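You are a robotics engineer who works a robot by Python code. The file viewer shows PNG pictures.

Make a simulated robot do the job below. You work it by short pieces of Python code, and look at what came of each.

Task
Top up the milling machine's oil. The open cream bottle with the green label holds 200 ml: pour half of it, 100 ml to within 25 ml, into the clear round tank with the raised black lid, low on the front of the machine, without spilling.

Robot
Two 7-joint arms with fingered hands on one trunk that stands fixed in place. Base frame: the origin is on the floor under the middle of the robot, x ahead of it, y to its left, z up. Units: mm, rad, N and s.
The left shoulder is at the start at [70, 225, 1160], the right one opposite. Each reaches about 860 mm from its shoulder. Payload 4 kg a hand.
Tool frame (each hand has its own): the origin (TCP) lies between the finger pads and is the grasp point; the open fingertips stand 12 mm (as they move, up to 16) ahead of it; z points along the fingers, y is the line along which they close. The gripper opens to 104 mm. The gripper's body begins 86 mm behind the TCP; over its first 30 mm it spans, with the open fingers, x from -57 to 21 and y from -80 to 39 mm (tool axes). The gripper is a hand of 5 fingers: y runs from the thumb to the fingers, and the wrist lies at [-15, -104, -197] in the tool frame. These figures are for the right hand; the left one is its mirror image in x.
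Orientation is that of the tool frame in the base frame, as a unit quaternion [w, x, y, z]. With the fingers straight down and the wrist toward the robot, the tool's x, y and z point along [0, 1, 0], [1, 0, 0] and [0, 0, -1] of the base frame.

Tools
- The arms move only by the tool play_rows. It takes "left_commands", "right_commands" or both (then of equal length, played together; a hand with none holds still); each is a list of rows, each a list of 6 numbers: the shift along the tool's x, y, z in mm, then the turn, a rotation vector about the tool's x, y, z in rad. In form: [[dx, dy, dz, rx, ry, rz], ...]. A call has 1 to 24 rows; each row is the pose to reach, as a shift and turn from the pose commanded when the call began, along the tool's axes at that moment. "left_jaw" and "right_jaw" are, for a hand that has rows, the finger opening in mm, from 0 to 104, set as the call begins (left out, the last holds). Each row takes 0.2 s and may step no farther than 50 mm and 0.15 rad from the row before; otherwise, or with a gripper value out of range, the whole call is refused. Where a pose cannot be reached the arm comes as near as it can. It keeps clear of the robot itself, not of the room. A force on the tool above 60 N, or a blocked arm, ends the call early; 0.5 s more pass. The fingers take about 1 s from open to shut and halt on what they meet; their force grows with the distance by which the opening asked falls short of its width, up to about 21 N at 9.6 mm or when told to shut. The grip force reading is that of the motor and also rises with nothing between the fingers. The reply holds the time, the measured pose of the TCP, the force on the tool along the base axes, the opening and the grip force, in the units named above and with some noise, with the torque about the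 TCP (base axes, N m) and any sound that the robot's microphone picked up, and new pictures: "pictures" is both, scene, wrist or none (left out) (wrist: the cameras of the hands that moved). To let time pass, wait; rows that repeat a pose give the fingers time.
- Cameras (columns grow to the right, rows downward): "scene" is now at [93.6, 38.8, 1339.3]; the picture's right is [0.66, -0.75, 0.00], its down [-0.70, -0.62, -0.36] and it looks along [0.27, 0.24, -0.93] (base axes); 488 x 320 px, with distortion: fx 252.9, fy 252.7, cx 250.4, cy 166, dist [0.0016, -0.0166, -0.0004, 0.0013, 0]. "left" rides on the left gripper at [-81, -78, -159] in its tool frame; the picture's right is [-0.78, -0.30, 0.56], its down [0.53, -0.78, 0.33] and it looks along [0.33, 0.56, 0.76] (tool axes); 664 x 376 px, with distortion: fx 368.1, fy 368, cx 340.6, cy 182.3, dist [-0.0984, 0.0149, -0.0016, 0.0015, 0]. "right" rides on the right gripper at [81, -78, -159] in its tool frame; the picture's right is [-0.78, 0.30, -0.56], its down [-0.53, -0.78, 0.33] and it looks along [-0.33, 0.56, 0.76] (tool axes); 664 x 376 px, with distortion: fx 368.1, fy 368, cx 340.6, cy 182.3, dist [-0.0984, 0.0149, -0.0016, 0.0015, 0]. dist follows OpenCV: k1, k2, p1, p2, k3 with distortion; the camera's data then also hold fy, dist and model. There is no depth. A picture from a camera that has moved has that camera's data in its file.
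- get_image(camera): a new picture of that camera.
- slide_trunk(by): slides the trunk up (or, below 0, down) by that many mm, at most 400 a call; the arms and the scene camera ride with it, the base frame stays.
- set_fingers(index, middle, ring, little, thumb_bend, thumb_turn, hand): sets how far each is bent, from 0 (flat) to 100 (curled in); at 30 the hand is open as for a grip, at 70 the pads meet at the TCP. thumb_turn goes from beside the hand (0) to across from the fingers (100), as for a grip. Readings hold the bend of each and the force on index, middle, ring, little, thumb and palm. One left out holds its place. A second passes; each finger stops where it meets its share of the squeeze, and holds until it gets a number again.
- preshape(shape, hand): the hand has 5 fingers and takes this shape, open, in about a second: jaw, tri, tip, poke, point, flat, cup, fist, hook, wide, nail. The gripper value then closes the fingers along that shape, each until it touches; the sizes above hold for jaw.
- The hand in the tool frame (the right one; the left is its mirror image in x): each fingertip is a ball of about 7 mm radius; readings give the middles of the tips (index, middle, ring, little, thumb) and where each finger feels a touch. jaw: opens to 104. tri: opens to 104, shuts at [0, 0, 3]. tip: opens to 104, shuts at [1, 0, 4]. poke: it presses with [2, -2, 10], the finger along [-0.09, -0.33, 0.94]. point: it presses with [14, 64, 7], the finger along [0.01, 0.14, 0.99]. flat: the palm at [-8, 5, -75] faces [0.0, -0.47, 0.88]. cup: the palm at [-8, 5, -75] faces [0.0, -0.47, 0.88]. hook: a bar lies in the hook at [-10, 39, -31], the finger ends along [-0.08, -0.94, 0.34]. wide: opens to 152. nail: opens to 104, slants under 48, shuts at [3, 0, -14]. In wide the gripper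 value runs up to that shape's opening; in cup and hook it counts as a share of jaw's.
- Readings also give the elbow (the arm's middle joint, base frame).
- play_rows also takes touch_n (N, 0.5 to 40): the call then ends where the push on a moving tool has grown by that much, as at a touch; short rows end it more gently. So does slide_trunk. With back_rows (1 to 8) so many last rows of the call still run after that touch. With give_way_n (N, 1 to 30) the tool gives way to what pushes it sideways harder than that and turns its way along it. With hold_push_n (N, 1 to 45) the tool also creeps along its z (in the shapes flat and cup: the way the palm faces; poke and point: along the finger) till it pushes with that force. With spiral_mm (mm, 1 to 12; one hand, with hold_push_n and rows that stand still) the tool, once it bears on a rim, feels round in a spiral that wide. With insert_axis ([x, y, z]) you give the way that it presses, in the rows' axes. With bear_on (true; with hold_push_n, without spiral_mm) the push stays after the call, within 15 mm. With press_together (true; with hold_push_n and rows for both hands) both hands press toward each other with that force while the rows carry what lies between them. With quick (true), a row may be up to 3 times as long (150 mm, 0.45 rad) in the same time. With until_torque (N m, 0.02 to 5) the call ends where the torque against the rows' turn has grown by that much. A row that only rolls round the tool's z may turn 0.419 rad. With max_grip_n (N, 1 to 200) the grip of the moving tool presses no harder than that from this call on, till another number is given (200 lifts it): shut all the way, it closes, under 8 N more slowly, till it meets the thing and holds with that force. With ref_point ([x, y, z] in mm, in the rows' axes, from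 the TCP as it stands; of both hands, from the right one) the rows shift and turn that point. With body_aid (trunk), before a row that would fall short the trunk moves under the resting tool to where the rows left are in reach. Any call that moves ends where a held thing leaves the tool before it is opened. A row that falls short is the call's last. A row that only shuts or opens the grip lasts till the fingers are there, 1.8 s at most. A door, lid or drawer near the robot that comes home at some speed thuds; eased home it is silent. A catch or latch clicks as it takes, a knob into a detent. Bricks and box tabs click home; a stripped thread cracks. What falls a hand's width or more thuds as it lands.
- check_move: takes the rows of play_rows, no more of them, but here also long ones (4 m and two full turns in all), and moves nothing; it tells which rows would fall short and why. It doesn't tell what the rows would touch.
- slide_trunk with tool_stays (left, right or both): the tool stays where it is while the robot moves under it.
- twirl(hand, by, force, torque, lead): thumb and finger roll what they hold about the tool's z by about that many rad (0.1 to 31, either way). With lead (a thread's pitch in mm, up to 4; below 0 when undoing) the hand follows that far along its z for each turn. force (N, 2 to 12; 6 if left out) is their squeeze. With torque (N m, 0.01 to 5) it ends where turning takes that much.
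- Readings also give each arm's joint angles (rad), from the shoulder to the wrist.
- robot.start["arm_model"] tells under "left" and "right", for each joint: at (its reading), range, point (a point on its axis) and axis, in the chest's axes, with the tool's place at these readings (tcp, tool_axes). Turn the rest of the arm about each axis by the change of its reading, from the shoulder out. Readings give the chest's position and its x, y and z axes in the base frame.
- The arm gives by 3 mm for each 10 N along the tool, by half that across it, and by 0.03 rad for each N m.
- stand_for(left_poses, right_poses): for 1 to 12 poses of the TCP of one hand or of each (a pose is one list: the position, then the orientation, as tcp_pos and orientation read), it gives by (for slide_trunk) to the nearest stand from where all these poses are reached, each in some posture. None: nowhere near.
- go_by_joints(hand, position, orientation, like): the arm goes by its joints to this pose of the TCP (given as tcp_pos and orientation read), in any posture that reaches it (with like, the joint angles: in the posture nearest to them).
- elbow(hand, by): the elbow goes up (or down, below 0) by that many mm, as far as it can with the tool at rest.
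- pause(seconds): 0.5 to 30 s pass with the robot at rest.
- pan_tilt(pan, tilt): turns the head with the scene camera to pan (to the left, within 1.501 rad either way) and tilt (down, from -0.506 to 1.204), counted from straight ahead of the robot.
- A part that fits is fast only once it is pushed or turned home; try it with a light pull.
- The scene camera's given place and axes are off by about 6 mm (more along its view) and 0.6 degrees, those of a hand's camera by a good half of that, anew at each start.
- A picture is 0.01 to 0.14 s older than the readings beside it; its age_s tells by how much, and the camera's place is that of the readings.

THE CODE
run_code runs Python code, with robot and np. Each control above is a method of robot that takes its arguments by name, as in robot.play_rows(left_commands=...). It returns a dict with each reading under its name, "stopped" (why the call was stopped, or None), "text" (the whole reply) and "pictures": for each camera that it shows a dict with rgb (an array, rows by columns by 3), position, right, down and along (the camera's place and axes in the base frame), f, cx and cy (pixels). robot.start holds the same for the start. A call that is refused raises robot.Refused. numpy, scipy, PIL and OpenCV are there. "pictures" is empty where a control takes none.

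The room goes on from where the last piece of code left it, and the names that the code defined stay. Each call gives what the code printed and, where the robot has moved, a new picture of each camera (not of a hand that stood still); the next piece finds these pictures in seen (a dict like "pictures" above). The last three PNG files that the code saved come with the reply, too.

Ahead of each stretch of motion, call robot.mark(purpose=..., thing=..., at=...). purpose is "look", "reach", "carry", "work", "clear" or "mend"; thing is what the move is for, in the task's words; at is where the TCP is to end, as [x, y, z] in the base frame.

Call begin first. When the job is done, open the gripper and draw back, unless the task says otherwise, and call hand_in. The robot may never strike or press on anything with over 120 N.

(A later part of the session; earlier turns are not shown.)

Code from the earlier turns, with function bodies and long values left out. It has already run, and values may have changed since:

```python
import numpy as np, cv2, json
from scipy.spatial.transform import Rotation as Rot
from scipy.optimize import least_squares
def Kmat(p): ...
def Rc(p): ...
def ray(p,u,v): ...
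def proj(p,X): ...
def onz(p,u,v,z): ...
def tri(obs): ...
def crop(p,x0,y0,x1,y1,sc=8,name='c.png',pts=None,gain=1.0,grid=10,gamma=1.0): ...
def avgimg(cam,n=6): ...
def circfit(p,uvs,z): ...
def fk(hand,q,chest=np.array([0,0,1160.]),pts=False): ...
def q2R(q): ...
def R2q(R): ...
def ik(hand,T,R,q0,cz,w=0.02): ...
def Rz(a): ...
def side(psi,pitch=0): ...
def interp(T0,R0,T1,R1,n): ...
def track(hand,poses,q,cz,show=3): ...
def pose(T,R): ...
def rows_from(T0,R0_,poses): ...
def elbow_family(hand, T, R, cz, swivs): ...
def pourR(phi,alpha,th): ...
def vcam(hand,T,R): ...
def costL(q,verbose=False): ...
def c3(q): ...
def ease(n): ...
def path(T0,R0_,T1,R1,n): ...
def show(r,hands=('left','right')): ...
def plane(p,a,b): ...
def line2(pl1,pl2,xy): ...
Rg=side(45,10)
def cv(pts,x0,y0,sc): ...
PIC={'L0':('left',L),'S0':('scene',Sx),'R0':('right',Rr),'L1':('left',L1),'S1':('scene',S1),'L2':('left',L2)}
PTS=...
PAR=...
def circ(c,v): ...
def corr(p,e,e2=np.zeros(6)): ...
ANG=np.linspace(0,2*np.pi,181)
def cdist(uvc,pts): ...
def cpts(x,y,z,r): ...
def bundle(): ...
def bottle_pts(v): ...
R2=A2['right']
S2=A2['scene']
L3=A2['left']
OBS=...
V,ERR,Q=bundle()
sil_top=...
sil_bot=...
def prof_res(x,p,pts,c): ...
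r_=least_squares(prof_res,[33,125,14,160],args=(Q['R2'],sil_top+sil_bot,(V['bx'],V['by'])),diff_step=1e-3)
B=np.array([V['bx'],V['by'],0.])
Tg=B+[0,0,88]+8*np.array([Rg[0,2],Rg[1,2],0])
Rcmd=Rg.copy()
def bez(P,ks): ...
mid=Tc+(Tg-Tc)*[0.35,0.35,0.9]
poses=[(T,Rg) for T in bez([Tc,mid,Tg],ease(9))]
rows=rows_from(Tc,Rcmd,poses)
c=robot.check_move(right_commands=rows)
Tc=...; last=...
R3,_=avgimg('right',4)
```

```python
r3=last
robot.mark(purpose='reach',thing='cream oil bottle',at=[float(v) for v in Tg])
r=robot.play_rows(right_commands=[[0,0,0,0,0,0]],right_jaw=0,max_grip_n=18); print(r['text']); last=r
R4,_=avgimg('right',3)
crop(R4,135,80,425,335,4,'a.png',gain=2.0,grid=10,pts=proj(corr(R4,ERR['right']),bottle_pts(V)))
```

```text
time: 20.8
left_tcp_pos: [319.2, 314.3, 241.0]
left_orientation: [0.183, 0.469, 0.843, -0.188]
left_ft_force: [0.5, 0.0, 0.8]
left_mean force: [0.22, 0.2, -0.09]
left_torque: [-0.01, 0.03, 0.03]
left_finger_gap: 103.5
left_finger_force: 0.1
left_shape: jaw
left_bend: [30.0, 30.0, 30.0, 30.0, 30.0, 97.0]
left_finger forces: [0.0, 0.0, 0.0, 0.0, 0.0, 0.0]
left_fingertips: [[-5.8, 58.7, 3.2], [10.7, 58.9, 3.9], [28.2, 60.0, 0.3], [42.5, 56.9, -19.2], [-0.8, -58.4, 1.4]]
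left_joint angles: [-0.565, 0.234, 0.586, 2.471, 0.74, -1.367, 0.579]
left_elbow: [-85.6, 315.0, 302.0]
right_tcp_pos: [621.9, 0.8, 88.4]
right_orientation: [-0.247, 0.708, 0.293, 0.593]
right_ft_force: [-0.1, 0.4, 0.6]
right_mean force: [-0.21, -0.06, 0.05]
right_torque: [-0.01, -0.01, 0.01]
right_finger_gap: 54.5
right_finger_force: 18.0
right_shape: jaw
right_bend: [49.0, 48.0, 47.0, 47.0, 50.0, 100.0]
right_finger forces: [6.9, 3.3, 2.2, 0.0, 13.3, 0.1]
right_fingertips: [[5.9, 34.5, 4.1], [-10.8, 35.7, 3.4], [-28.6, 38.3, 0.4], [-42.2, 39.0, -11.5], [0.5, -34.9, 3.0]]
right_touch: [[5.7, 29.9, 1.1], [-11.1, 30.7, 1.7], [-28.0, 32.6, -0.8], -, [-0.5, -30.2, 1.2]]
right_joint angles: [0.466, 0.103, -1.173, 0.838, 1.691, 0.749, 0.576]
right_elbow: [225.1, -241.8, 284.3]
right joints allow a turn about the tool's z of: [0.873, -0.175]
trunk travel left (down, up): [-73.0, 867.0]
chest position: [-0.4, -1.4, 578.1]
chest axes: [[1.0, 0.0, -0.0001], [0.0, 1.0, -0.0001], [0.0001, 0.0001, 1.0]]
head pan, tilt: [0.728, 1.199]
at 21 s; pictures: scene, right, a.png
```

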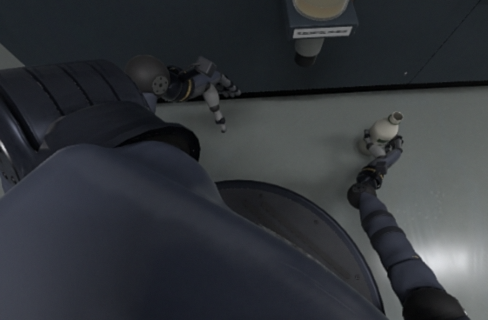

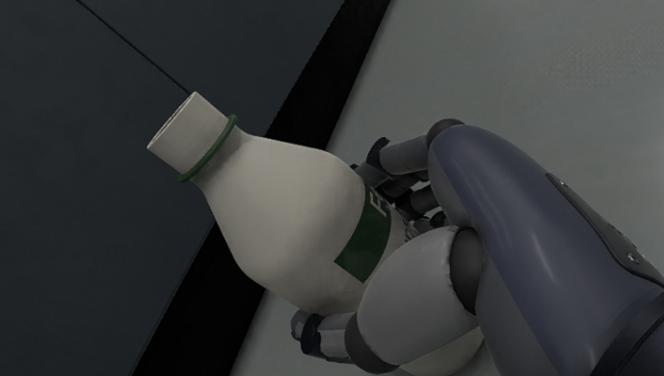

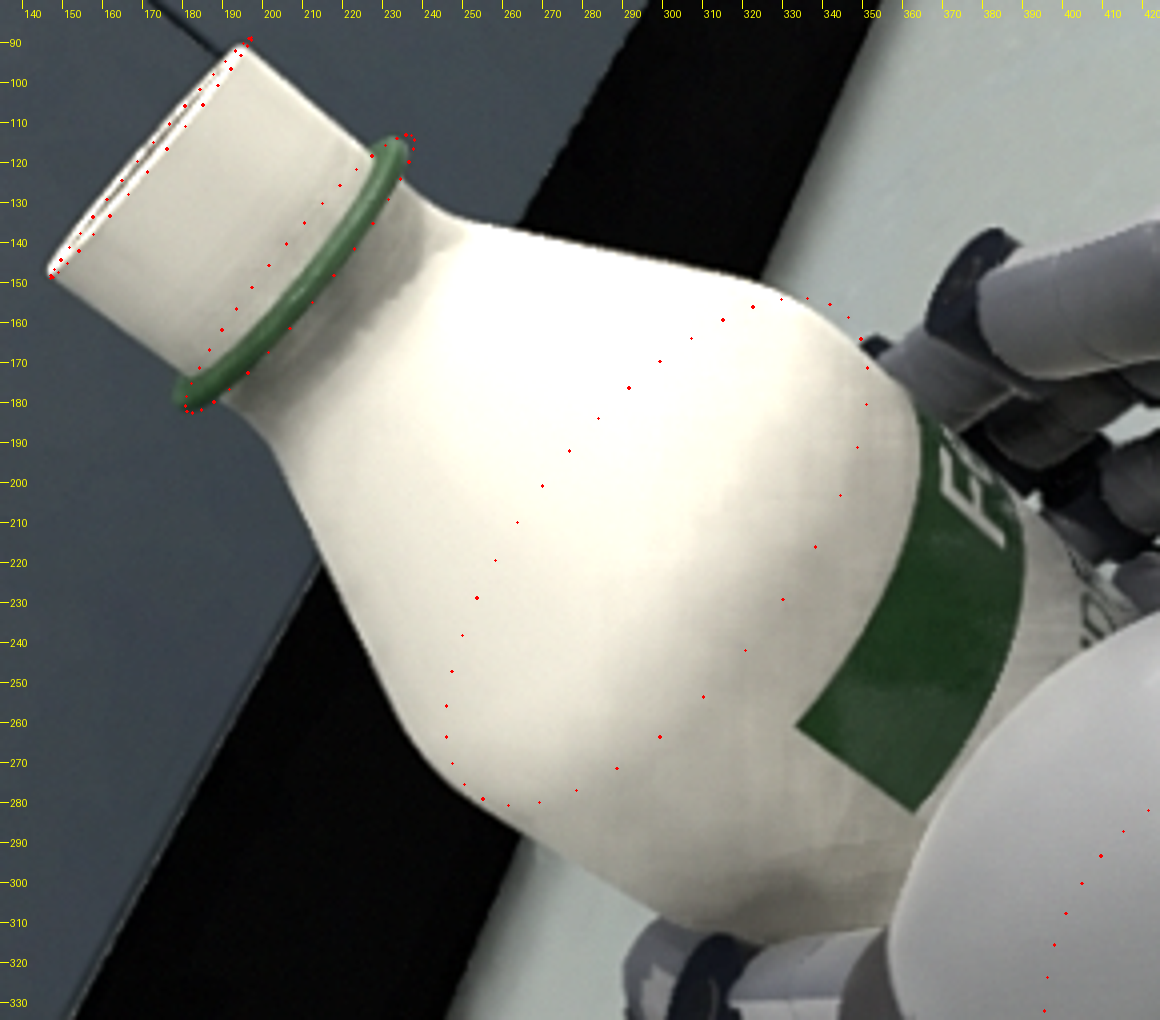

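```python
robot.mark(purpose='carry',thing='cream oil bottle',at=[float(v) for v in Tg+[0,0,400]])
r=robot.slide_trunk(by=400); show(r); print(r['right_touch'] if 'right_touch' in r else '',r['right_fingertips']); last=r
A3={c:avgimg(c,5)[0] for c in ['scene','left','right']}
R5=A3['right']
Vb=dict(V)
crop(R5,135,80,425,335,4,'a.png',gain=2.0,grid=10,pts=proj(corr(R5,ERR['right']),bottle_pts(V)+[0,0,r['right_tcp_pos'][2]-88.4]))
```

```text
stopped: None t 26.2
  left tcp_pos [318.4, 315.0, 640.0]
  left orientation [0.183, 0.469, 0.843, -0.188]
  left ft_force [0.0, -0.2, 0.6]
  left torque [-0.01, 0.0, 0.0]
  left finger_gap 103.5
  left finger_force 0.1
  left finger forces [0.0, 0.0, 0.0, 0.0, 0.0, 0.0]
  left joint angles [-0.565, 0.232, 0.585, 2.47, 0.74, -1.365, 0.578]
  left elbow [-87.1, 313.5, 701.5]
  right tcp_pos [621.5, 0.9, 487.9]
  right orientation [-0.247, 0.708, 0.293, 0.593]
  right ft_force [-0.9, 0.2, -1.5]
  right torque [0.04, 0.0, -0.02]
  right finger_gap 52.9
  right finger_force 18.4
  right finger forces [9.4, 5.1, 2.5, 0.0, 17.2, 0.0]
  right joint angles [0.468, 0.105, -1.178, 0.838, 1.696, 0.752, 0.578]
  right elbow [225.6, -242.0, 684.7]
  chest [-0.0, -0.2, 976.9]
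[[6.7, 29.1, 2.7], [-10.6, 31.2, 3.2], [-28.1, 33.3, -0.8], None, [0.1, -30.3, -0.1]] [[5.9, 34.5, 4.1], [-11.5, 35.0, 3.9], [-27.6, 37.8, 0.1], [-42.2, 39.0, -11.5], [-0.1, -33.8, 3.1]]
at 26 s; pictures: scene, right, left, a.png
```

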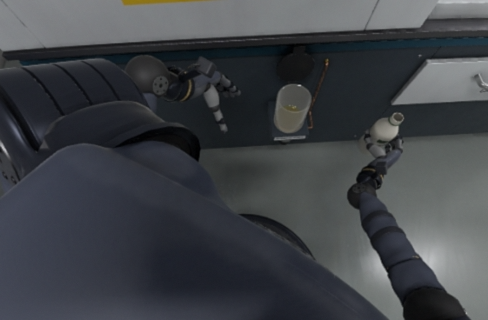

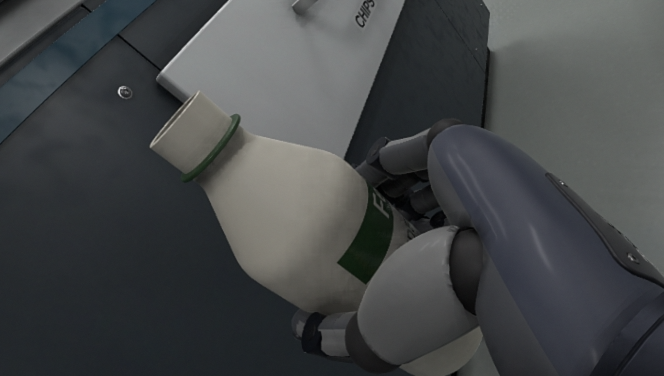

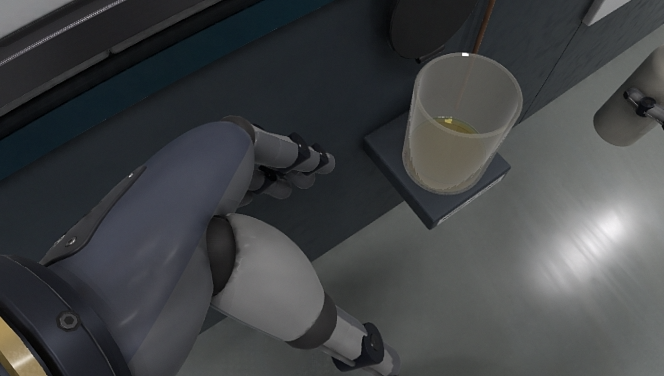

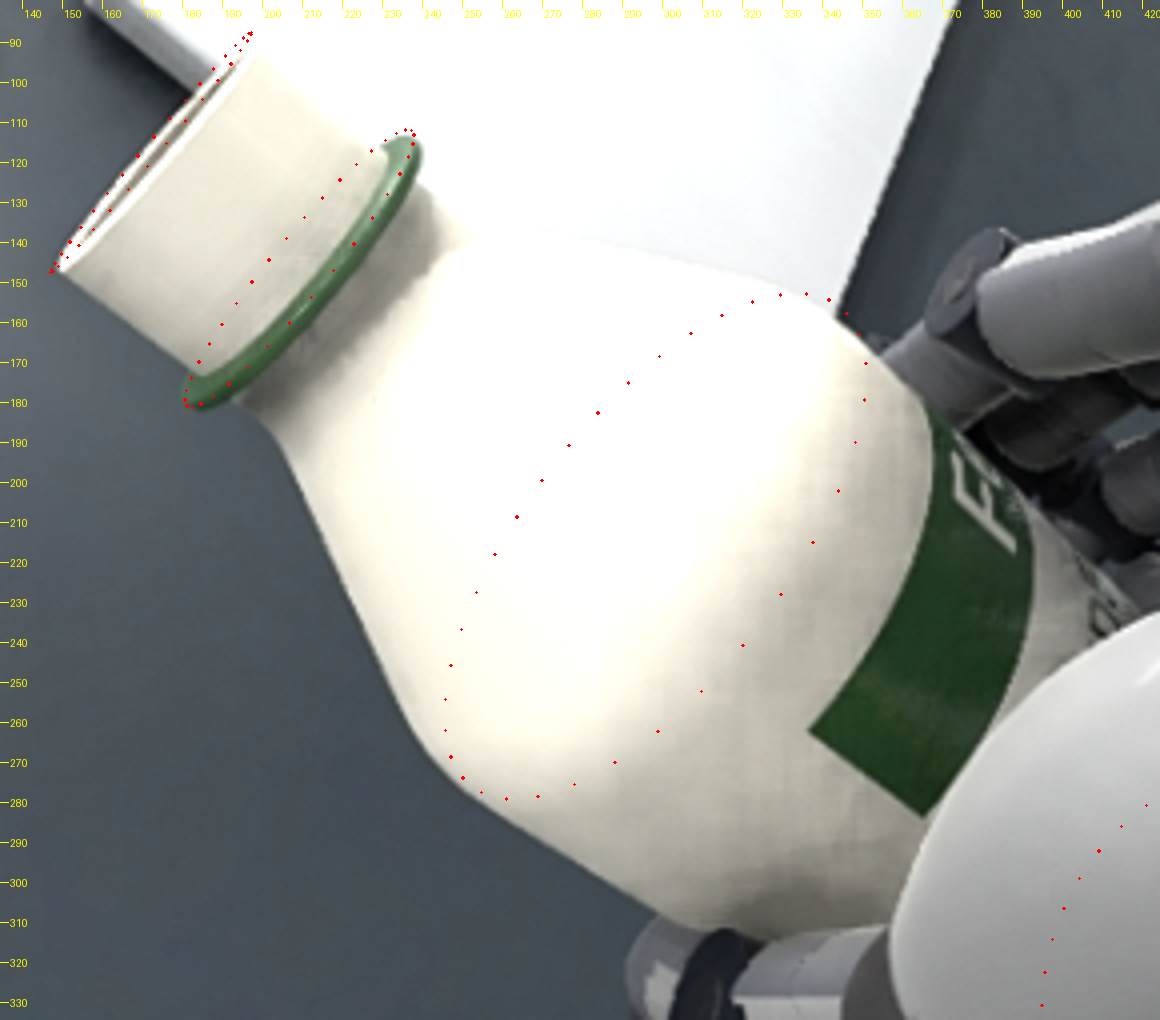

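```python
L4,S3=A3['left'],A3['scene']
def tank_pts(v,cs=('t_rim','t_bot','t_oil'),st=6): return np.vstack([cpts(*circ(c,v))[::st] for c in cs])
crop(L4,395,42,530,205,7,'a.png',gain=1.9,grid=5)
crop(L4,395,42,530,205,7,'b.png',gain=1.9,grid=5,pts=proj(corr(L4,ERR['left']),tank_pts(V)))
crop(S3,262,40,340,150,9,'c.png',gain=1.6,grid=5,pts=proj(corr(S3,ERR['scene']),tank_pts(V,st=12)))
BH=185.5
def vol_keep(th,wall=2.3,z0=2.5):
    zs=np.linspace(z0,BH,600); r=np.interp(zs,[0,125,161,200],[33-wall,33-wall,12.1,12.1]); t=np.radians(th)
    # lip at radial +12.1 (downhill); a point (u,z) lies under the lip when z*cos-u*sin < BH*cos-12.1*sin
    u0=12.1-(BH-zs)*np.cos(t)/np.sin(t); k=np.clip(u0/r,-1,1)
    return np.trapezoid(r*r*(np.arccos(k)-k*np.sqrt(1-k*k)),zs)/1000
print([(th,round(float(vol_keep(th)))) for th in [60,70,76,80,82,83,84,85,86,87,88,89,90,91,92]])
print([(th,round(float(vol_keep(th,1.2)))) for th in [82,84,86,88,90,91,92]])
```

```text
[(60, 412), (70, 378), (76, 329), (80, 271), (82, 238), (83, 221), (84, 203), (85, 186), (86, 169), (87, 152), (88, 135), (89, 119), (90, 103), (91, 87), (92, 73)]
[(82, 254), (84, 218), (86, 182), (88, 147), (90, 114), (91, 98), (92, 82)]
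at 26 s; pictures: a.png, b.png, c.png
```

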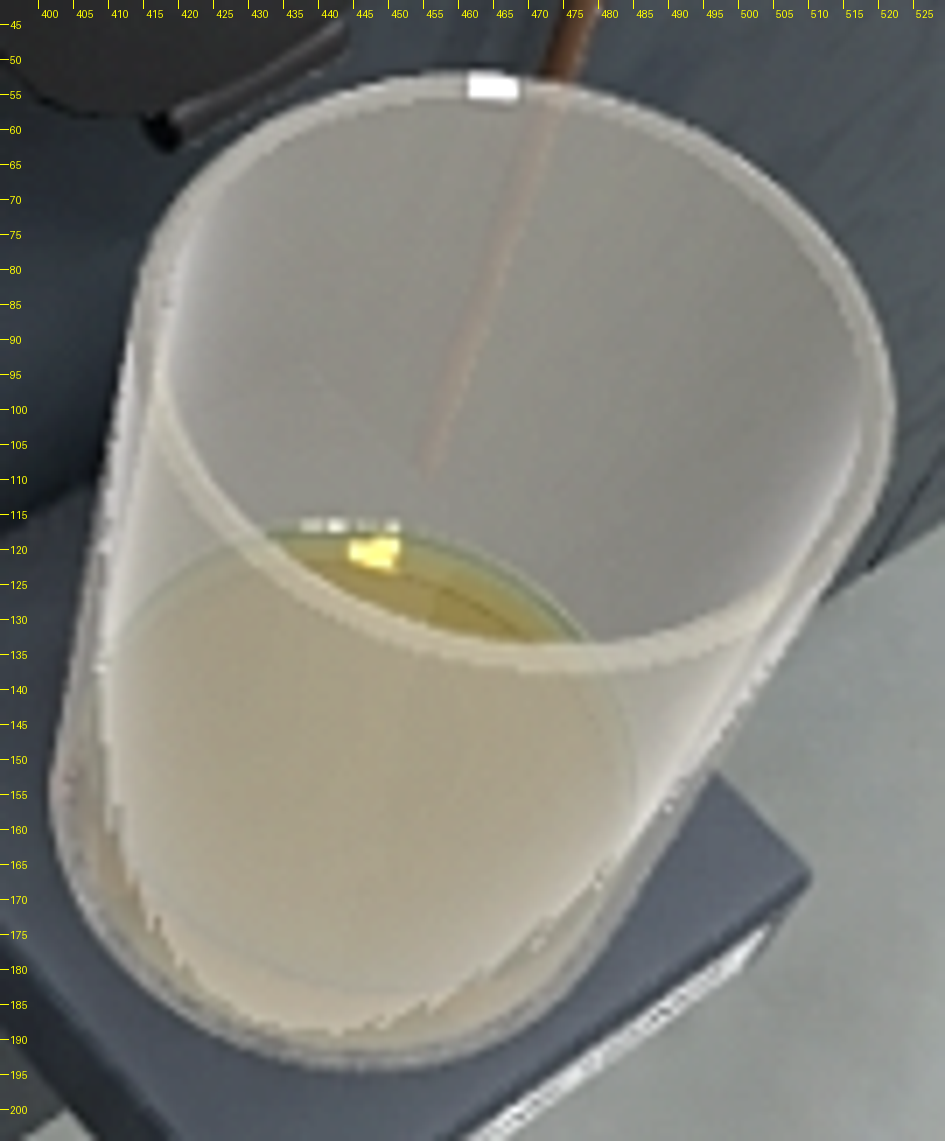

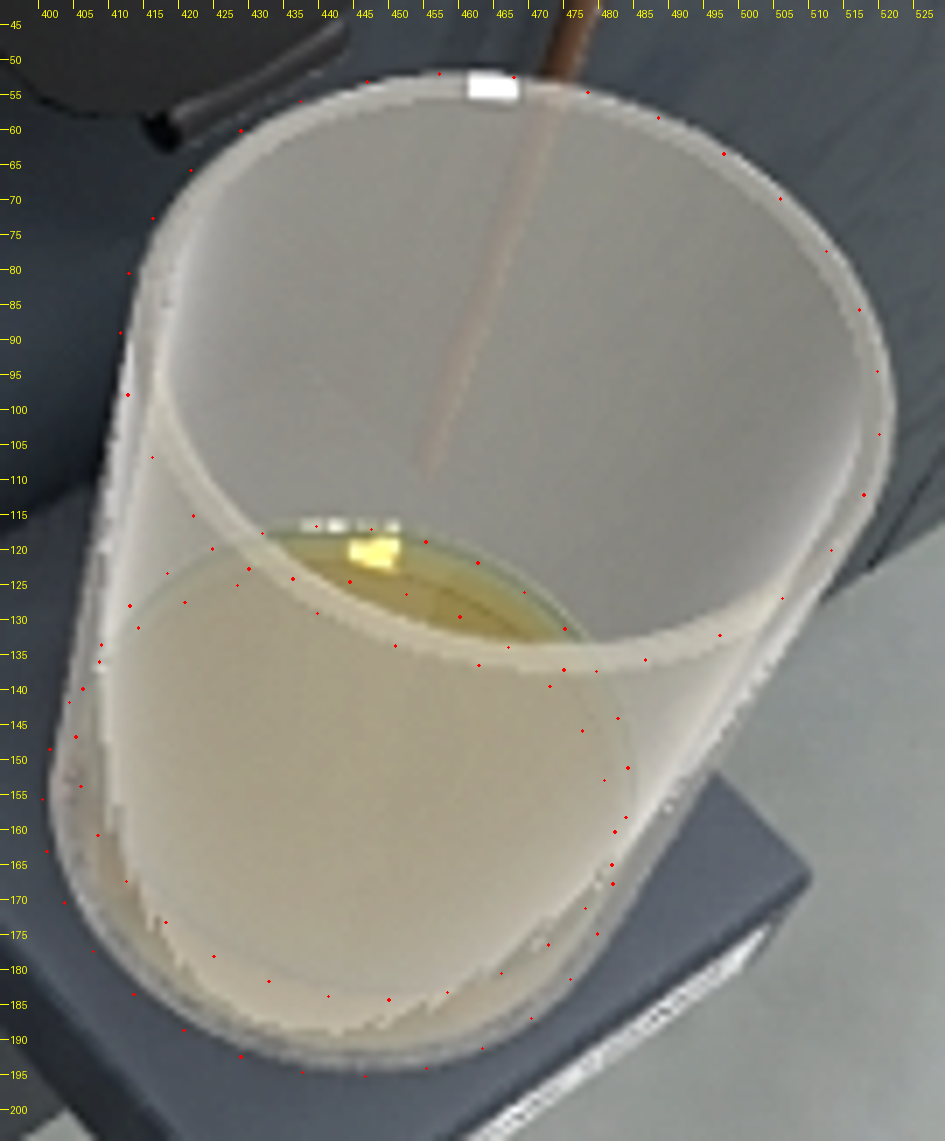

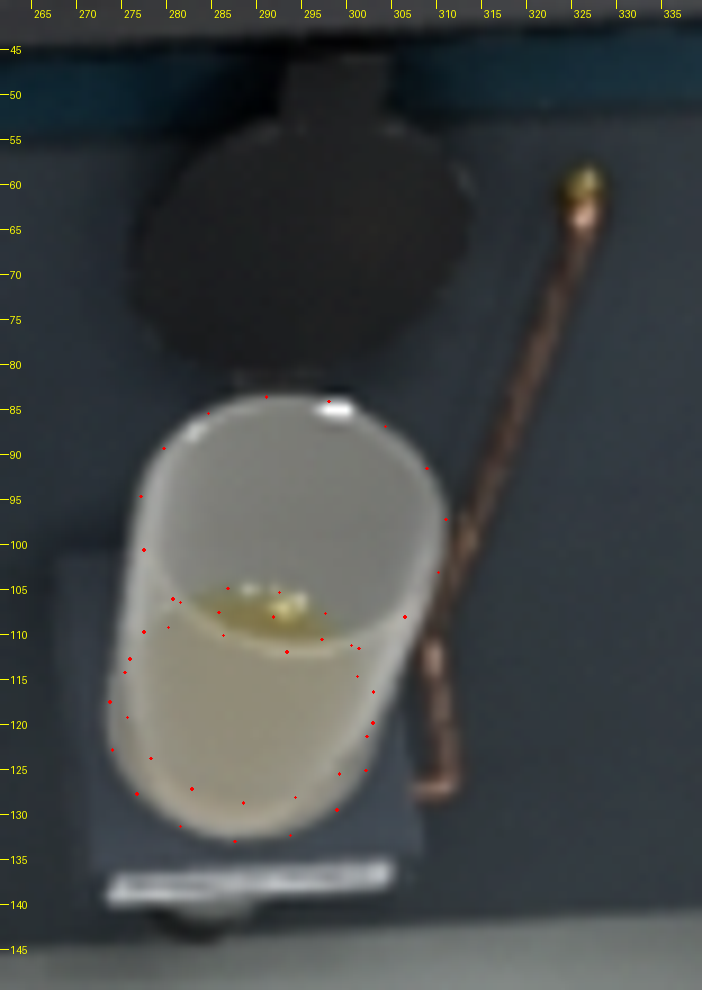

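```python
PIC['L4']=('left',L4);PIC['S3']=('scene',S3);PIC['R3']=('right',R3)
OBS+=[('L4','t_rim',cv([(450,71),(330,95),(220,160),(155,235),(620,97),(740,155),(840,250),(890,360),(893,440),(875,505)],395,42,7),.4),
 ('L4','t_rin',cv([(170,410),(220,490),(300,565),(400,618),(500,641),(600,644),(700,622)],395,42,7),.4),
 ('L4','t_bot',cv([(49,790),(65,875),(130,975),(230,1043),(360,1071),(470,1050),(560,990)],395,42,7),.4),
 ('L4','t_oil',cv([(275,530),(350,519),(430,530),(510,565),(570,615),(615,690),(637,770),(150,597),(200,558)],395,42,7),.5),
 ('S3','t_rim',cv([(285,394),(200,415),(150,470),(370,415),(425,465),(447,520)],262,40,9),.4),
 ('S3','t_bot',cv([(108,720),(125,780),(175,825),(235,840),(300,828),(350,795)],262,40,9),.4),
 ('R3','b_mo',cv([(440,58),(390,85),(290,185),(180,320),(90,440),(57,510),(70,530)],140,85,8),.5)]
PTS['brass']+=[('S3',326.5,60)]
PAR.update({k:float(x) for k,x in V.items()})
V,ERR,Q=bundle()
TK=np.array([V['tx'],V['ty'],V['t_z1']])
Rm=q2R(r3['right_orientation']); Tm=np.array(r3['right_tcp_pos'])
m_t=Rg.T@(np.array([V['bx'],V['by'],V['b_h']-0.7])-np.array([622.0,0.7,88.4])); a_t=Rg.T@np.array([0,0,1.]); print('mouth in tool',m_t,a_t)
PHI=108; PSI=60
dP=np.array([np.cos(np.radians(PHI)),np.sin(np.radians(PHI)),0]); axP=np.cross([0,0,1.],dP)
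def Rtilt(th,psi=PSI): return Rot.from_rotvec(axP*np.radians(th)).as_matrix()@side(psi,10)
def pose_lip(th,lip,psi=PSI):
    R=Rtilt(th,psi); u=Rot.from_rotvec(axP*np.radians(th)).as_matrix()@dP
    return lip-12.1*u-R@m_t,R
def lip_at(th): return TK-12*dP+[0,0,27+max(0,84-th)*0.9]
def bsurf(T,R):
    a=R@a_t; M=T+R@m_t; e1=np.cross(a,[1,0,0.]);e1/=np.linalg.norm(e1);e2=np.cross(a,e1)
    zs=np.r_[np.linspace(0,185,38),168.5]; rr=np.interp(zs,[0,125,161,200],[33,33,14.3,14.3]); rr[-1]=17.3; an=np.linspace(0,6.283,24,endpoint=False)
    return (M+(zs-185)[:,None,None]*a+rr[:,None,None]*(np.cos(an)[None,:,None]*e1+np.sin(an)[None,:,None]*e2)).reshape(-1,3)
HPg=np.array([[6,45,3],[-11,46,4],[-28,48,0],[-50,48,-12],[0,-45,3],[0,-58,-30],[20,66,-35],[-50,66,-45],[-58,30,-90],[24,30,-90],[0,-68,-60],[81,-78,-159],[100,-78,-140],[-15,-104,-197]],float)
def clear(T,R):
    out=[]
    for X in [bsurf(T,R),HPg@R.T+T]:
        dr=np.maximum(np.hypot(*(X[:,:2]-TK[:2]).T)-47.6,0); dz=np.maximum(X[:,2]-TK[2],0); 
        sm=X[:,0]+X[:,1]; df=X[:,0]-X[:,1]
        sh=np.sqrt(np.maximum(df-350,0)**2/2+np.maximum(655-sm,0)**2/2+np.maximum(X[:,2]-450,0)**2)
        out+=[np.hypot(dr,dz).min(),sh.min(),(800-sm.max())/1.414]
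    return np.round(out)
Tc=Tg+[0,0,400.]; Rcmd=Rg.copy()
lip0=Tc+Rg@m_t+12.1*dP; TH1=66; lip1=lip_at(TH1)
n=20; ks=ease(n)
lips=bez([lip0,lip0+(lip1-lip0)*.25+[-10,0,60],lip1-50*dP+[0,0,35],lip1],ks)
carry=[pose_lip(TH1*(0.35*k+0.65*k*k),l,45+(PSI-45)*min(1,k*1.3)) for k,l in zip(ks,lips)]
for k,l,(T,R) in zip(ks,lips,carry): print(round(TH1*(0.35*k+0.65*k*k)),l.round(),T.round(),clear(T,R))
pour=[pose_lip(th,lip_at(th)) for th in [72,78,84,90,94]]
for T,R in pour: print(T.round(),clear(T,R))
rows=rows_from(Tc,Rcmd,carry); print(robot.check_move(right_commands=rows_from(Tc,Rcmd,carry[1::2]+pour))['text'])
q=track('right',carry+pour,np.array(last['right_joint angles']),977,5)
```

```text
L0 b_base 0.31; L0 b_sh 0.41; L0 b_mo 0.3; R0 b_sh 0.38; R0 b_mi 0.3; S0 b_mi 0.31; L2 b_mo 0.33; L2 b_mi 0.23; L2 b_sh 0.78; L2 b_ring 0.1; L2 b_base 0.37; S1 b_mi 0.21; S1 b_base 0.45; S1 b_sh 0.26; L0 t_rim 0.53; L0 t_rin 0.22; L0 t_bot 0.36; L0 t_oil 0.31; S0 t_rim 0.27; S1 t_rim 0.17; S1 t_rin 0.13; S1 t_bot 0.26; S1 t_oil 1.14; L1 t_rim 0.25; L1 t_rin 0.18; L1 t_bot 0.3; L1 t_oil 0.3; L2 t_bot 0.62; L2 t_oil 0.33; L2 t_in0 0.49; R2 b_mo 0.38; R2 b_mi 0.36; R2 b_ring 0.48; S2 b_mi 0.2; S2 b_base 0.22; L4 t_rim 0.28; L4 t_rin 0.36; L4 t_bot 0.43; L4 t_oil 0.47; S3 t_rim 0.09; S3 t_bot 0.18; R3 b_mo 1.17; 
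{'bx': (616.1, 1.8), 'by': (-5.6, 1.2), 'b_r': (33.1, 0.3), 'b_hs': (122.3, 1.7), 'b_h': (186.1, 1.1), 'b_ro': (14.6, 0.2), 'b_ri': (12.1, 0.1), 'b_hr': (169.1, 1.2), 'b_rr': (17.2, 0.3), 'tx': (493.3, 1.9), 'ty': (239.3, 1.0), 't_ro': (47.8, 0.2), 't_ri': (43.9, 0.2), 't_z1': (569.7, 1.8), 't_z0': (450.8, 1.7), 't_oil': (471.3, 1.7), 't_in0': (452.8, 1.8)}
{'scene': (array([-4.13, -1.96, -5.3 ]), array([ 0.36,  0.2 , -0.26])), 'left': (array([ 3.19,  0.88, -3.71]), array([ 0.26, -0.07,  0.1 ])), 'right': (array([ 1.82, -2.32,  6.57]), array([ 0.  , -0.34, -0.04]))} {'brass': array([608.92, 230.54, 622.99]), 'screw': array([798.65,  49.57, 147.68])} 113.00431051657218
mouth in tool [ 94.04   0.28 -25.31] [ 0.98  0.   -0.17]
1 [609.  10. 591.] [619.   4. 494.] [189. 158. 100. 175. 148. 121.]
2 [605.  17. 597.] [615.   9. 500.] [182. 152.  99. 169. 145. 119.]
3 [599.  25. 604.] [610.  15. 507.] [174. 146.  98. 162. 141. 117.]
5 [593.  35. 611.] [605.  23. 515.] [164. 139.  96. 154. 135. 115.]
6 [587.  46. 617.] [599.  31. 522.] [153. 131.  94. 144. 129. 113.]
9 [579.  59. 623.] [593.  40. 529.] [141. 123.  91. 134. 123. 110.]
12 [571.  73. 628.] [586.  50. 535.] [128. 116.  88. 123. 117. 106.]
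15 [563.  88. 633.] [579.  60. 541.] [114. 108.  85. 112. 111. 103.]
18 [554. 104. 635.] [572.  71. 546.] [100. 101.  81. 101. 106.  99.]
22 [546. 120. 637.] [566.  81. 550.] [ 87.  95.  78.  91. 101.  95.]
27 [538. 136. 638.] [559.  91. 554.] [74. 90. 74. 81. 97. 91.]
31 [530. 151. 637.] [554. 100. 557.] [61. 87. 71. 73. 95. 87.]
36 [523. 166. 636.] [548. 109. 561.] [50. 85. 67. 66. 93. 83.]
41 [517. 179. 633.] [544. 116. 564.] [40. 85. 64. 60. 92. 79.]
46 [512. 191. 630.] [540. 123. 567.] [32. 86. 59. 55. 92. 75.]
50 [507. 202. 627.] [537. 129. 569.] [24. 88. 55. 51. 93. 72.]
55 [503. 211. 623.] [535. 134. 572.] [19. 91. 51. 48. 93. 69.]
59 [501. 218. 619.] [533. 138. 575.] [14. 94. 47. 46. 94. 67.]
63 [498. 224. 616.] [532. 141. 577.] [11. 97. 45. 45. 95. 65.]
66 [497. 228. 613.] [531. 143. 579.] [ 9. 99. 42. 44. 97. 63.]
[532. 140. 583.] [ 10. 107.  42.  51. 100.  63.]
[533. 138. 588.] [ 12. 114.  41.  56. 104.  62.]
[533. 137. 593.] [ 12. 118.  41.  61. 109.  61.]
[533. 138. 603.] [ 17. 126.  40.  64. 120.  60.]
[533. 138. 610.] [ 20. 130.  40.  66. 127.  58.]
every row is in reach
right fingertips at the last pose, as now bent (base frame): [[555.0, 153.0, 631.0], [559.0, 137.0, 635.0], [560.0, 121.0, 642.0], [555.0, 108.0, 654.0], [514.0, 130.0, 582.0]]
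4 [ 0.42  0.16 -1.16  1.09  1.8   0.75  0.24] 0.0 0.0 elbow [ 212. -260.  681.] wrist [390. -47. 543.]
9 [ 0.4   0.16 -1.19  1.28  1.93  0.78 -0.26] 0.0 0.0 elbow [ 206. -259.  678.] wrist [364. -10. 581.]
14 [ 0.44  0.11 -1.27  1.38  2.11  0.89 -0.85] 0.0 0.0 elbow [ 216. -243.  681.] wrist [342.  34. 619.]
19 [ 0.47  0.03 -1.34  1.37  2.13  1.04 -1.23] 0.0 0.0 elbow [ 225. -217.  685.] wrist [327.  72. 636.]
24 [ 0.55  0.   -1.42  1.41  2.16  1.18 -1.72] 0.0 0.0 elbow [ 244. -206.  697.] wrist [320.  94. 662.]
at 26 s; pictures: scene
```

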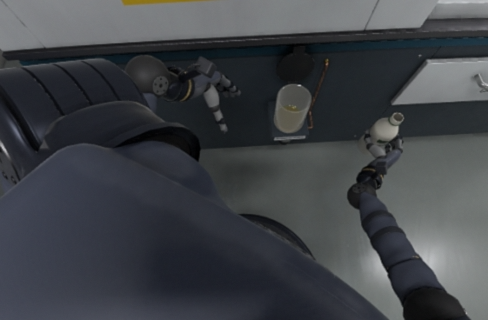

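```python
def lip_at(th): return TK-12*dP+[0,0,29+max(0,84-th)*1.1]
lip1=lip_at(TH1); n=24; kk=np.arange(1,n+1)/n; ks=3*kk**2-2*kk**3
lips=bez([lip0,lip0+(lip1-lip0)*.25+[-10,0,60],lip1-50*dP+[0,0,35],lip1],ks)
carry=[pose_lip(TH1*(0.35*k+0.65*k*k),l,45+(PSI-45)*k) for k,l in zip(ks,lips)]
print(np.min([clear(T,R) for T,R in carry],0))
rows=rows_from(Tc,Rcmd,carry)
robot.mark(purpose='carry',thing='cream oil bottle to the tank',at=[float(v) for v in carry[-1][0]])
r=robot.play_rows(right_commands=rows); show(r,['right']); last=r
Tc,Rcmd=carry[-1]; print(Tc,R2q(Rcmd))
A4={c:avgimg(c,3)[0] for c in ['scene','left','right']}
def overlay(A,r):
    T=np.array(r['right_tcp_pos']);R=q2R(r['right_orientation']); a=R@a_t; M=T+R@m_t
    e1=np.cross(a,[0,0,1.]);e1/=np.linalg.norm(e1);e2=np.cross(a,e1)
    ring=lambda s,rr: M-s*a+rr*(np.cos(ANG[::10])[:,None]*e1+np.sin(ANG[::10])[:,None]*e2)
    X=np.vstack([ring(0,14.4),ring(17,17.2),tank_pts(V,('t_rim',))])
    print('tilt',np.degrees(np.arccos(a[2])),'lip',M+12.1*e2*np.sign(-e2[2]))
    crop(A['left'],380,0,620,210,5,'a.png',gain=1.8,pts=proj(corr(A['left'],ERR['left']),X))
    crop(A['right'],0,60,430,376,3,'b.png',gain=1.6,grid=20,pts=proj(corr(A['right'],ERR['right']),X))
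overlay(A4,r)
```

```text
[12. 88. 42. 44. 96. 63.]
stopped: None t 31.3
  right tcp_pos [531.4, 144.7, 583.1]
  right orientation [0.138, 0.628, 0.666, 0.379]
  right ft_force [0.4, -0.5, -2.0]
  right torque [0.08, 0.05, 0.01]
  right finger_gap 52.7
  right finger_force 18.0
  right finger forces [8.8, 4.6, 3.2, 0.0, 18.0, 0.0]
  right joint angles [0.443, 0.03, -1.293, 1.395, 2.117, 1.007, -1.274]
  right elbow [215.2, -215.3, 682.1]
  chest [-0.1, -0.1, 976.9]
[531.11 143.16 584.6 ] [0.13855697353836507, 0.6291729792568759, 0.6636664417652816, 0.3801186411260645]
tilt 66.12312705908784 lip [497.05 229.4  616.77]
at 31 s; pictures: scene, right, a.png, b.png
```

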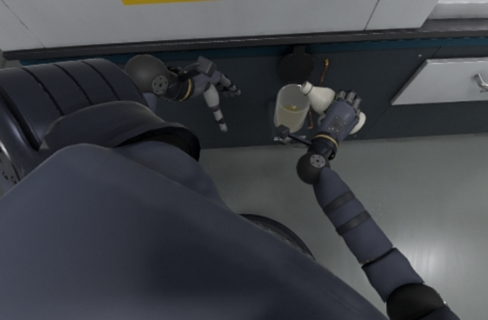

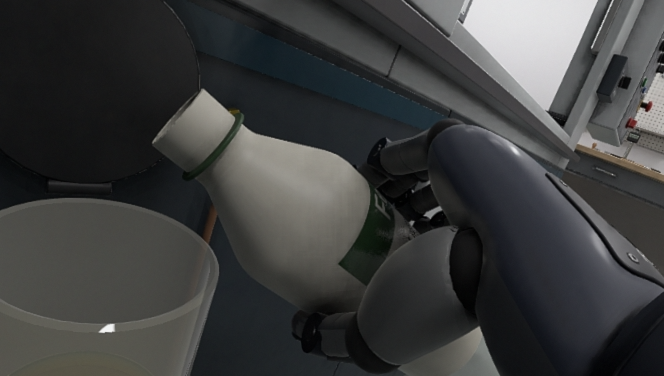

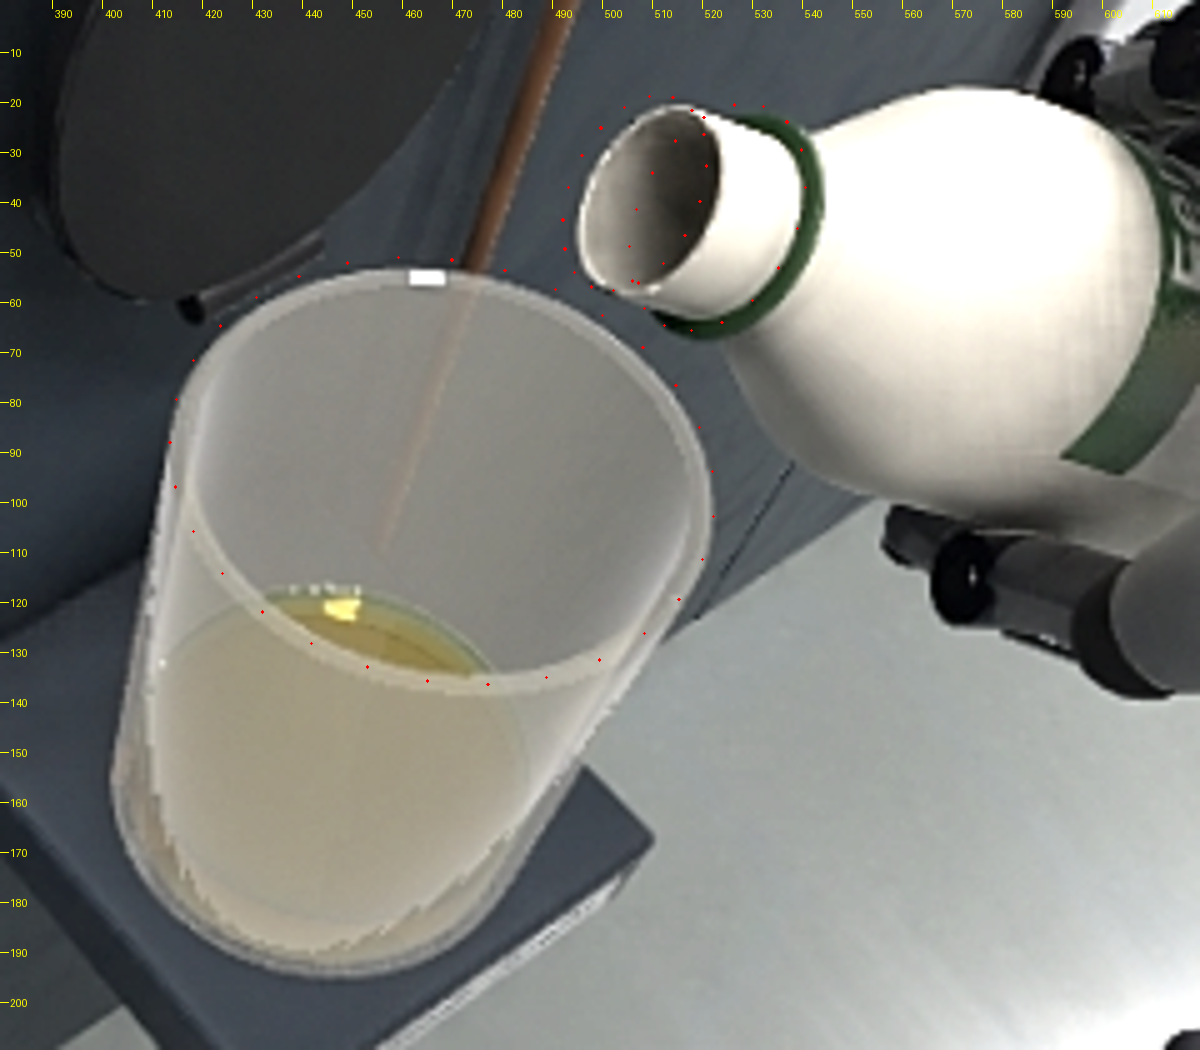

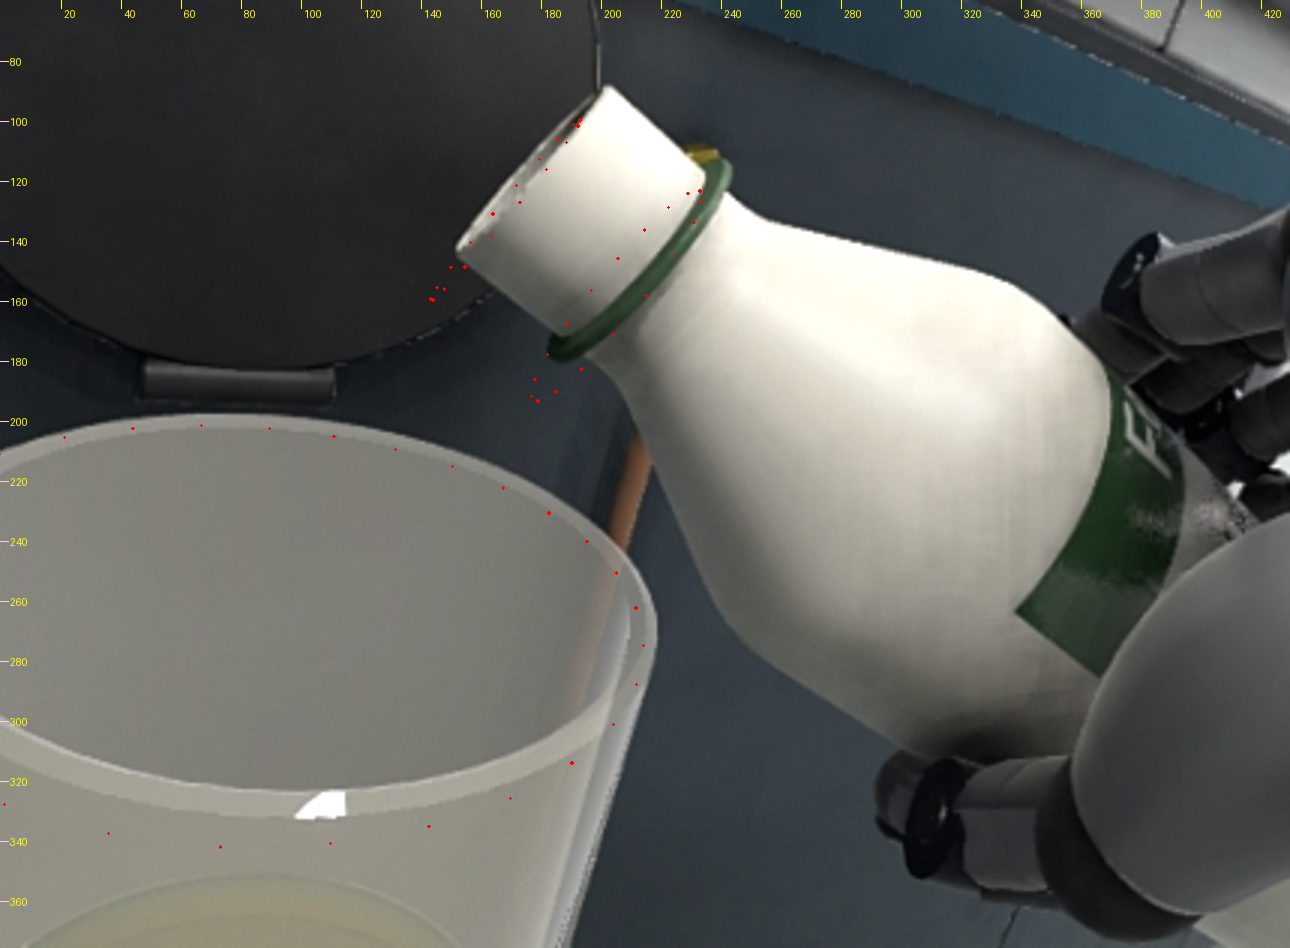

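```python
OBS=[o for o in OBS if o[0]!='R3']; PIC.pop('R3')
PIC['R6']=('right',A4['right'])
OBS+=[('R6','t_rim',cv([(10,447),(100,424),(220,413),(350,423),(480,462),(580,515),(640,570),(657,620),(615,730),(520,780),(400,811),(250,817),(120,795),(20,760)],0,60,3),.6),
      ('R6','t_rin',cv([(30,730),(130,770),(260,790),(400,782),(520,748),(600,700)],0,60,3),.6),
      ('R6','t_oil',cv([(60,920),(150,888),(255,874),(350,887),(430,922)],0,60,3),.8)]
PAR.update({k:float(x) for k,x in V.items()})
V,ERR,Q=bundle()
from scipy.ndimage import map_coordinates, gaussian_filter1d
def samp(img,uv): return map_coordinates(img,[uv[:,1],uv[:,0]],order=1,mode='nearest')
def edge_pts(p,cam,z,r,angs,ch,rng=5):
    # sub-pixel edge search along the normal of a projected circle
    X=np.c_[V['tx']+r*np.cos(angs),V['ty']+r*np.sin(angs),np.full(len(angs),z)]
    uv=proj(p,X); X2=np.c_[V['tx']+r*np.cos(angs+.01),V['ty']+r*np.sin(angs+.01),np.full(len(angs),z)]
    t=proj(p,X2)-uv; t/=np.linalg.norm(t,axis=1)[:,None]; nn=np.c_[t[:,1],-t[:,0]]
    ds=np.arange(-rng,rng+.01,.25); prof=np.array([samp(ch,uv+d*nn) for d in ds])
    return uv,nn,ds,prof
def level(p,cam,half=22,zs=np.arange(462,505,.25)):
    p=corr(p,ERR[cam]); img=p['rgb'].astype(float); g=img.mean(2)
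    chroma=(img[...,0]+img[...,1]-2*img[...,2])/(img.sum(2)+1)
    far=np.arctan2(V['ty']-p['position'][1],V['tx']-p['position'][0])
    # register on the far outer rim (bright against dark)
    angs=far+np.radians(np.linspace(-70,70,57) if cam=='left' else np.linspace(-60,25,35))
    uv,nn,ds,prof=edge_pts(p,cam,V['t_z1'],V['t_ro'],angs,g,6)
    gr=np.abs(np.gradient(gaussian_filter1d(prof,2,axis=0),axis=0)); i=gr.argmax(0); d=ds[i]
    ok=(uv[:,0]>3)
    sh=least_squares(lambda s_: (nn@s_-d)[ok],[0,0],loss='soft_l1',f_scale=.3).x
    angs=far+np.radians(np.linspace(-half,half,45))
    c=np.array([np.median(samp(chroma,proj(p,np.c_[V['tx']+V['t_ri']*np.cos(angs),V['ty']+V['t_ri']*np.sin(angs),np.full(len(angs),z)])+sh)) for z in zs])
    gz=-np.gradient(gaussian_filter1d(c,4)); 
    top=np.median(c[-20:]); thr=top+0.35*(c.max()-top); j=np.where(c>thr)[0].max()
    return zs[j]+.25*(c[j]-thr)/(c[j]-c[min(j+1,len(c)-1)]+1e-9),zs[gz.argmax()],sh,c
for nm,p,cam in [('L4',L4,'left'),('L5',A4['left'],'left'),('R6',A4['right'],'right')]:
    z,z2,sh,c=level(p,cam); print(nm,round(z,2),z2,sh,c[::8].round(3)*100)
Z0={c:level(A4[c],c)[0] for c in ['left','right']}; print(Z0, np.pi*V['t_ri']**2/1000)
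```

```text
L0 b_base 0.37; L0 b_sh 0.39; L0 b_mo 0.3; R0 b_sh 0.43; R0 b_mi 0.33; S0 b_mi 0.33; L2 b_mo 0.34; L2 b_mi 0.2; L2 b_sh 0.78; L2 b_ring 0.11; L2 b_base 0.39; S1 b_mi 0.22; S1 b_base 0.51; S1 b_sh 0.26; L0 t_rim 0.54; L0 t_rin 0.24; L0 t_bot 0.38; L0 t_oil 0.31; S0 t_rim 0.28; S1 t_rim 0.17; S1 t_rin 0.13; S1 t_bot 0.26; S1 t_oil 1.15; L1 t_rim 0.25; L1 t_rin 0.19; L1 t_bot 0.31; L1 t_oil 0.29; L2 t_bot 0.63; L2 t_oil 0.33; L2 t_in0 0.46; R2 b_mo 0.33; R2 b_mi 0.35; R2 b_ring 0.49; S2 b_mi 0.24; S2 b_base 0.34; L4 t_rim 0.29; L4 t_rin 0.37; L4 t_bot 0.44; L4 t_oil 0.45; S3 t_rim 0.1; S3 t_bot 0.19; R6 t_rim 0.61; R6 t_rin 0.64; R6 t_oil 0.62; 
{'bx': (615.5, 1.6), 'by': (-4.9, 1.0), 'b_r': (33.0, 0.3), 'b_hs': (123.4, 1.5), 'b_h': (187.2, 0.8), 'b_ro': (14.5, 0.2), 'b_ri': (12.2, 0.1), 'b_hr': (170.0, 0.9), 'b_rr': (17.3, 0.2), 'tx': (493.8, 1.6), 'ty': (239.6, 0.8), 't_ro': (47.9, 0.1), 't_ri': (43.9, 0.1), 't_z1': (570.1, 1.2), 't_z0': (451.7, 1.3), 't_oil': (472.1, 1.2), 't_in0': (453.5, 1.3)}
{'scene': (array([-4.21, -2.44, -5.8 ]), array([ 0.33,  0.23, -0.33])), 'left': (array([ 2.55,  0.08, -4.33]), array([ 0.26, -0.08,  0.  ])), 'right': (array([ 0.79, -1.42,  2.87]), array([-0.29, -0.34,  0.23]))} {'brass': array([609.34, 230.61, 623.73]), 'screw': array([798.18,  49.94, 149.06])} 105.65522141525986
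L4 469.45 465.75 [ 1.33 -0.43] [30.4 27.1 21.5 16.4 11.9  7.4  5.2  3.9  3.5  3.2  3.3  3.5  3.7  3.7
  3.8  3.7  4.   3.7  3.9  4.   4.1  4.1]
L5 470.74 467.5 [-0.25  2.28] [33.2 30.3 26.1 20.5 15.6 11.1  6.9  4.9  4.1  3.6  3.5  3.7  3.9  3.8
  3.8  3.9  3.8  4.   4.3  4.2  4.   4.1]
R6 472.42 468.75 [ 0.3  -1.02] [12.2 12.  11.1  9.8  8.   7.   6.3  6.1  6.4  6.4  6.3  6.3  6.1  5.8
  5.7  4.8  4.1  4.   4.   3.9  3.8  3.9]
{'left': np.float64(470.7403925096721), 'right': np.float64(472.4239256876478)} 6.055297855894469
at 31 s; pictures: none, as the robot has not moved
```

```python
TK=np.array([V['tx'],V['ty'],V['t_z1']])
TH=66.
def tilt_to(th1,n,hold=0,smooth=True):
    global TH,Tc,Rcmd,last
    kk=np.arange(1,n+1)/n; ks=(3*kk**2-2*kk**3) if smooth else kk
    ps=[pose_lip(TH+(th1-TH)*k,lip_at(TH+(th1-TH)*k)) for k in ks]; ps+=[ps[-1]]*hold
    r=robot.play_rows(right_commands=rows_from(Tc,Rcmd,ps)); last=r
    Tc,Rcmd=ps[-1]; TH=th1
    a=q2R(r['right_orientation'])@a_t
    print('t',r['time'],'stopped',r['stopped'],'tilt',round(float(np.degrees(np.arccos(a[2]))),2),'F',r.get('right_mean force',r['right_ft_force']),r['right_finger forces'],r['right_tcp_pos'],Tc)
    return r
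def gauge(n=1,save=True):
    A={c:avgimg(c,n)[0] for c in ['left','right']}
    for c in A:
        z,z2,sh,cc=level(A[c],c); print(c,'z',round(z,2),z2,'ml',round((z-Z0[c])*6.055),sh)
    if save:
        crop(A['left'],390,0,590,205,5,'a.png',gain=1.8)
        crop(A['right'],0,60,330,376,3,'b.png',gain=1.6,grid=20)
    return A
robot.mark(purpose='work',thing='pour 100 ml of oil into the tank',at=[float(v) for v in pose_lip(90,lip_at(90))[0]])
tilt_to(82,13); A5=gauge()
```

```text
t 34.0 stopped None tilt 81.87 F [-0.1, 0.2, -2.1] [9.0, 5.1, 2.2, 0.0, 18.1, 0.0] [533.9, 139.4, 592.8] [533.32 137.97 593.92]
left z 471.18 468.0 ml 3 [-0.48  2.45]
right z 469.41 468.5 ml -18 [-1.57 -2.8 ]
at 34 s; pictures: scene, right, a.png, b.png
```

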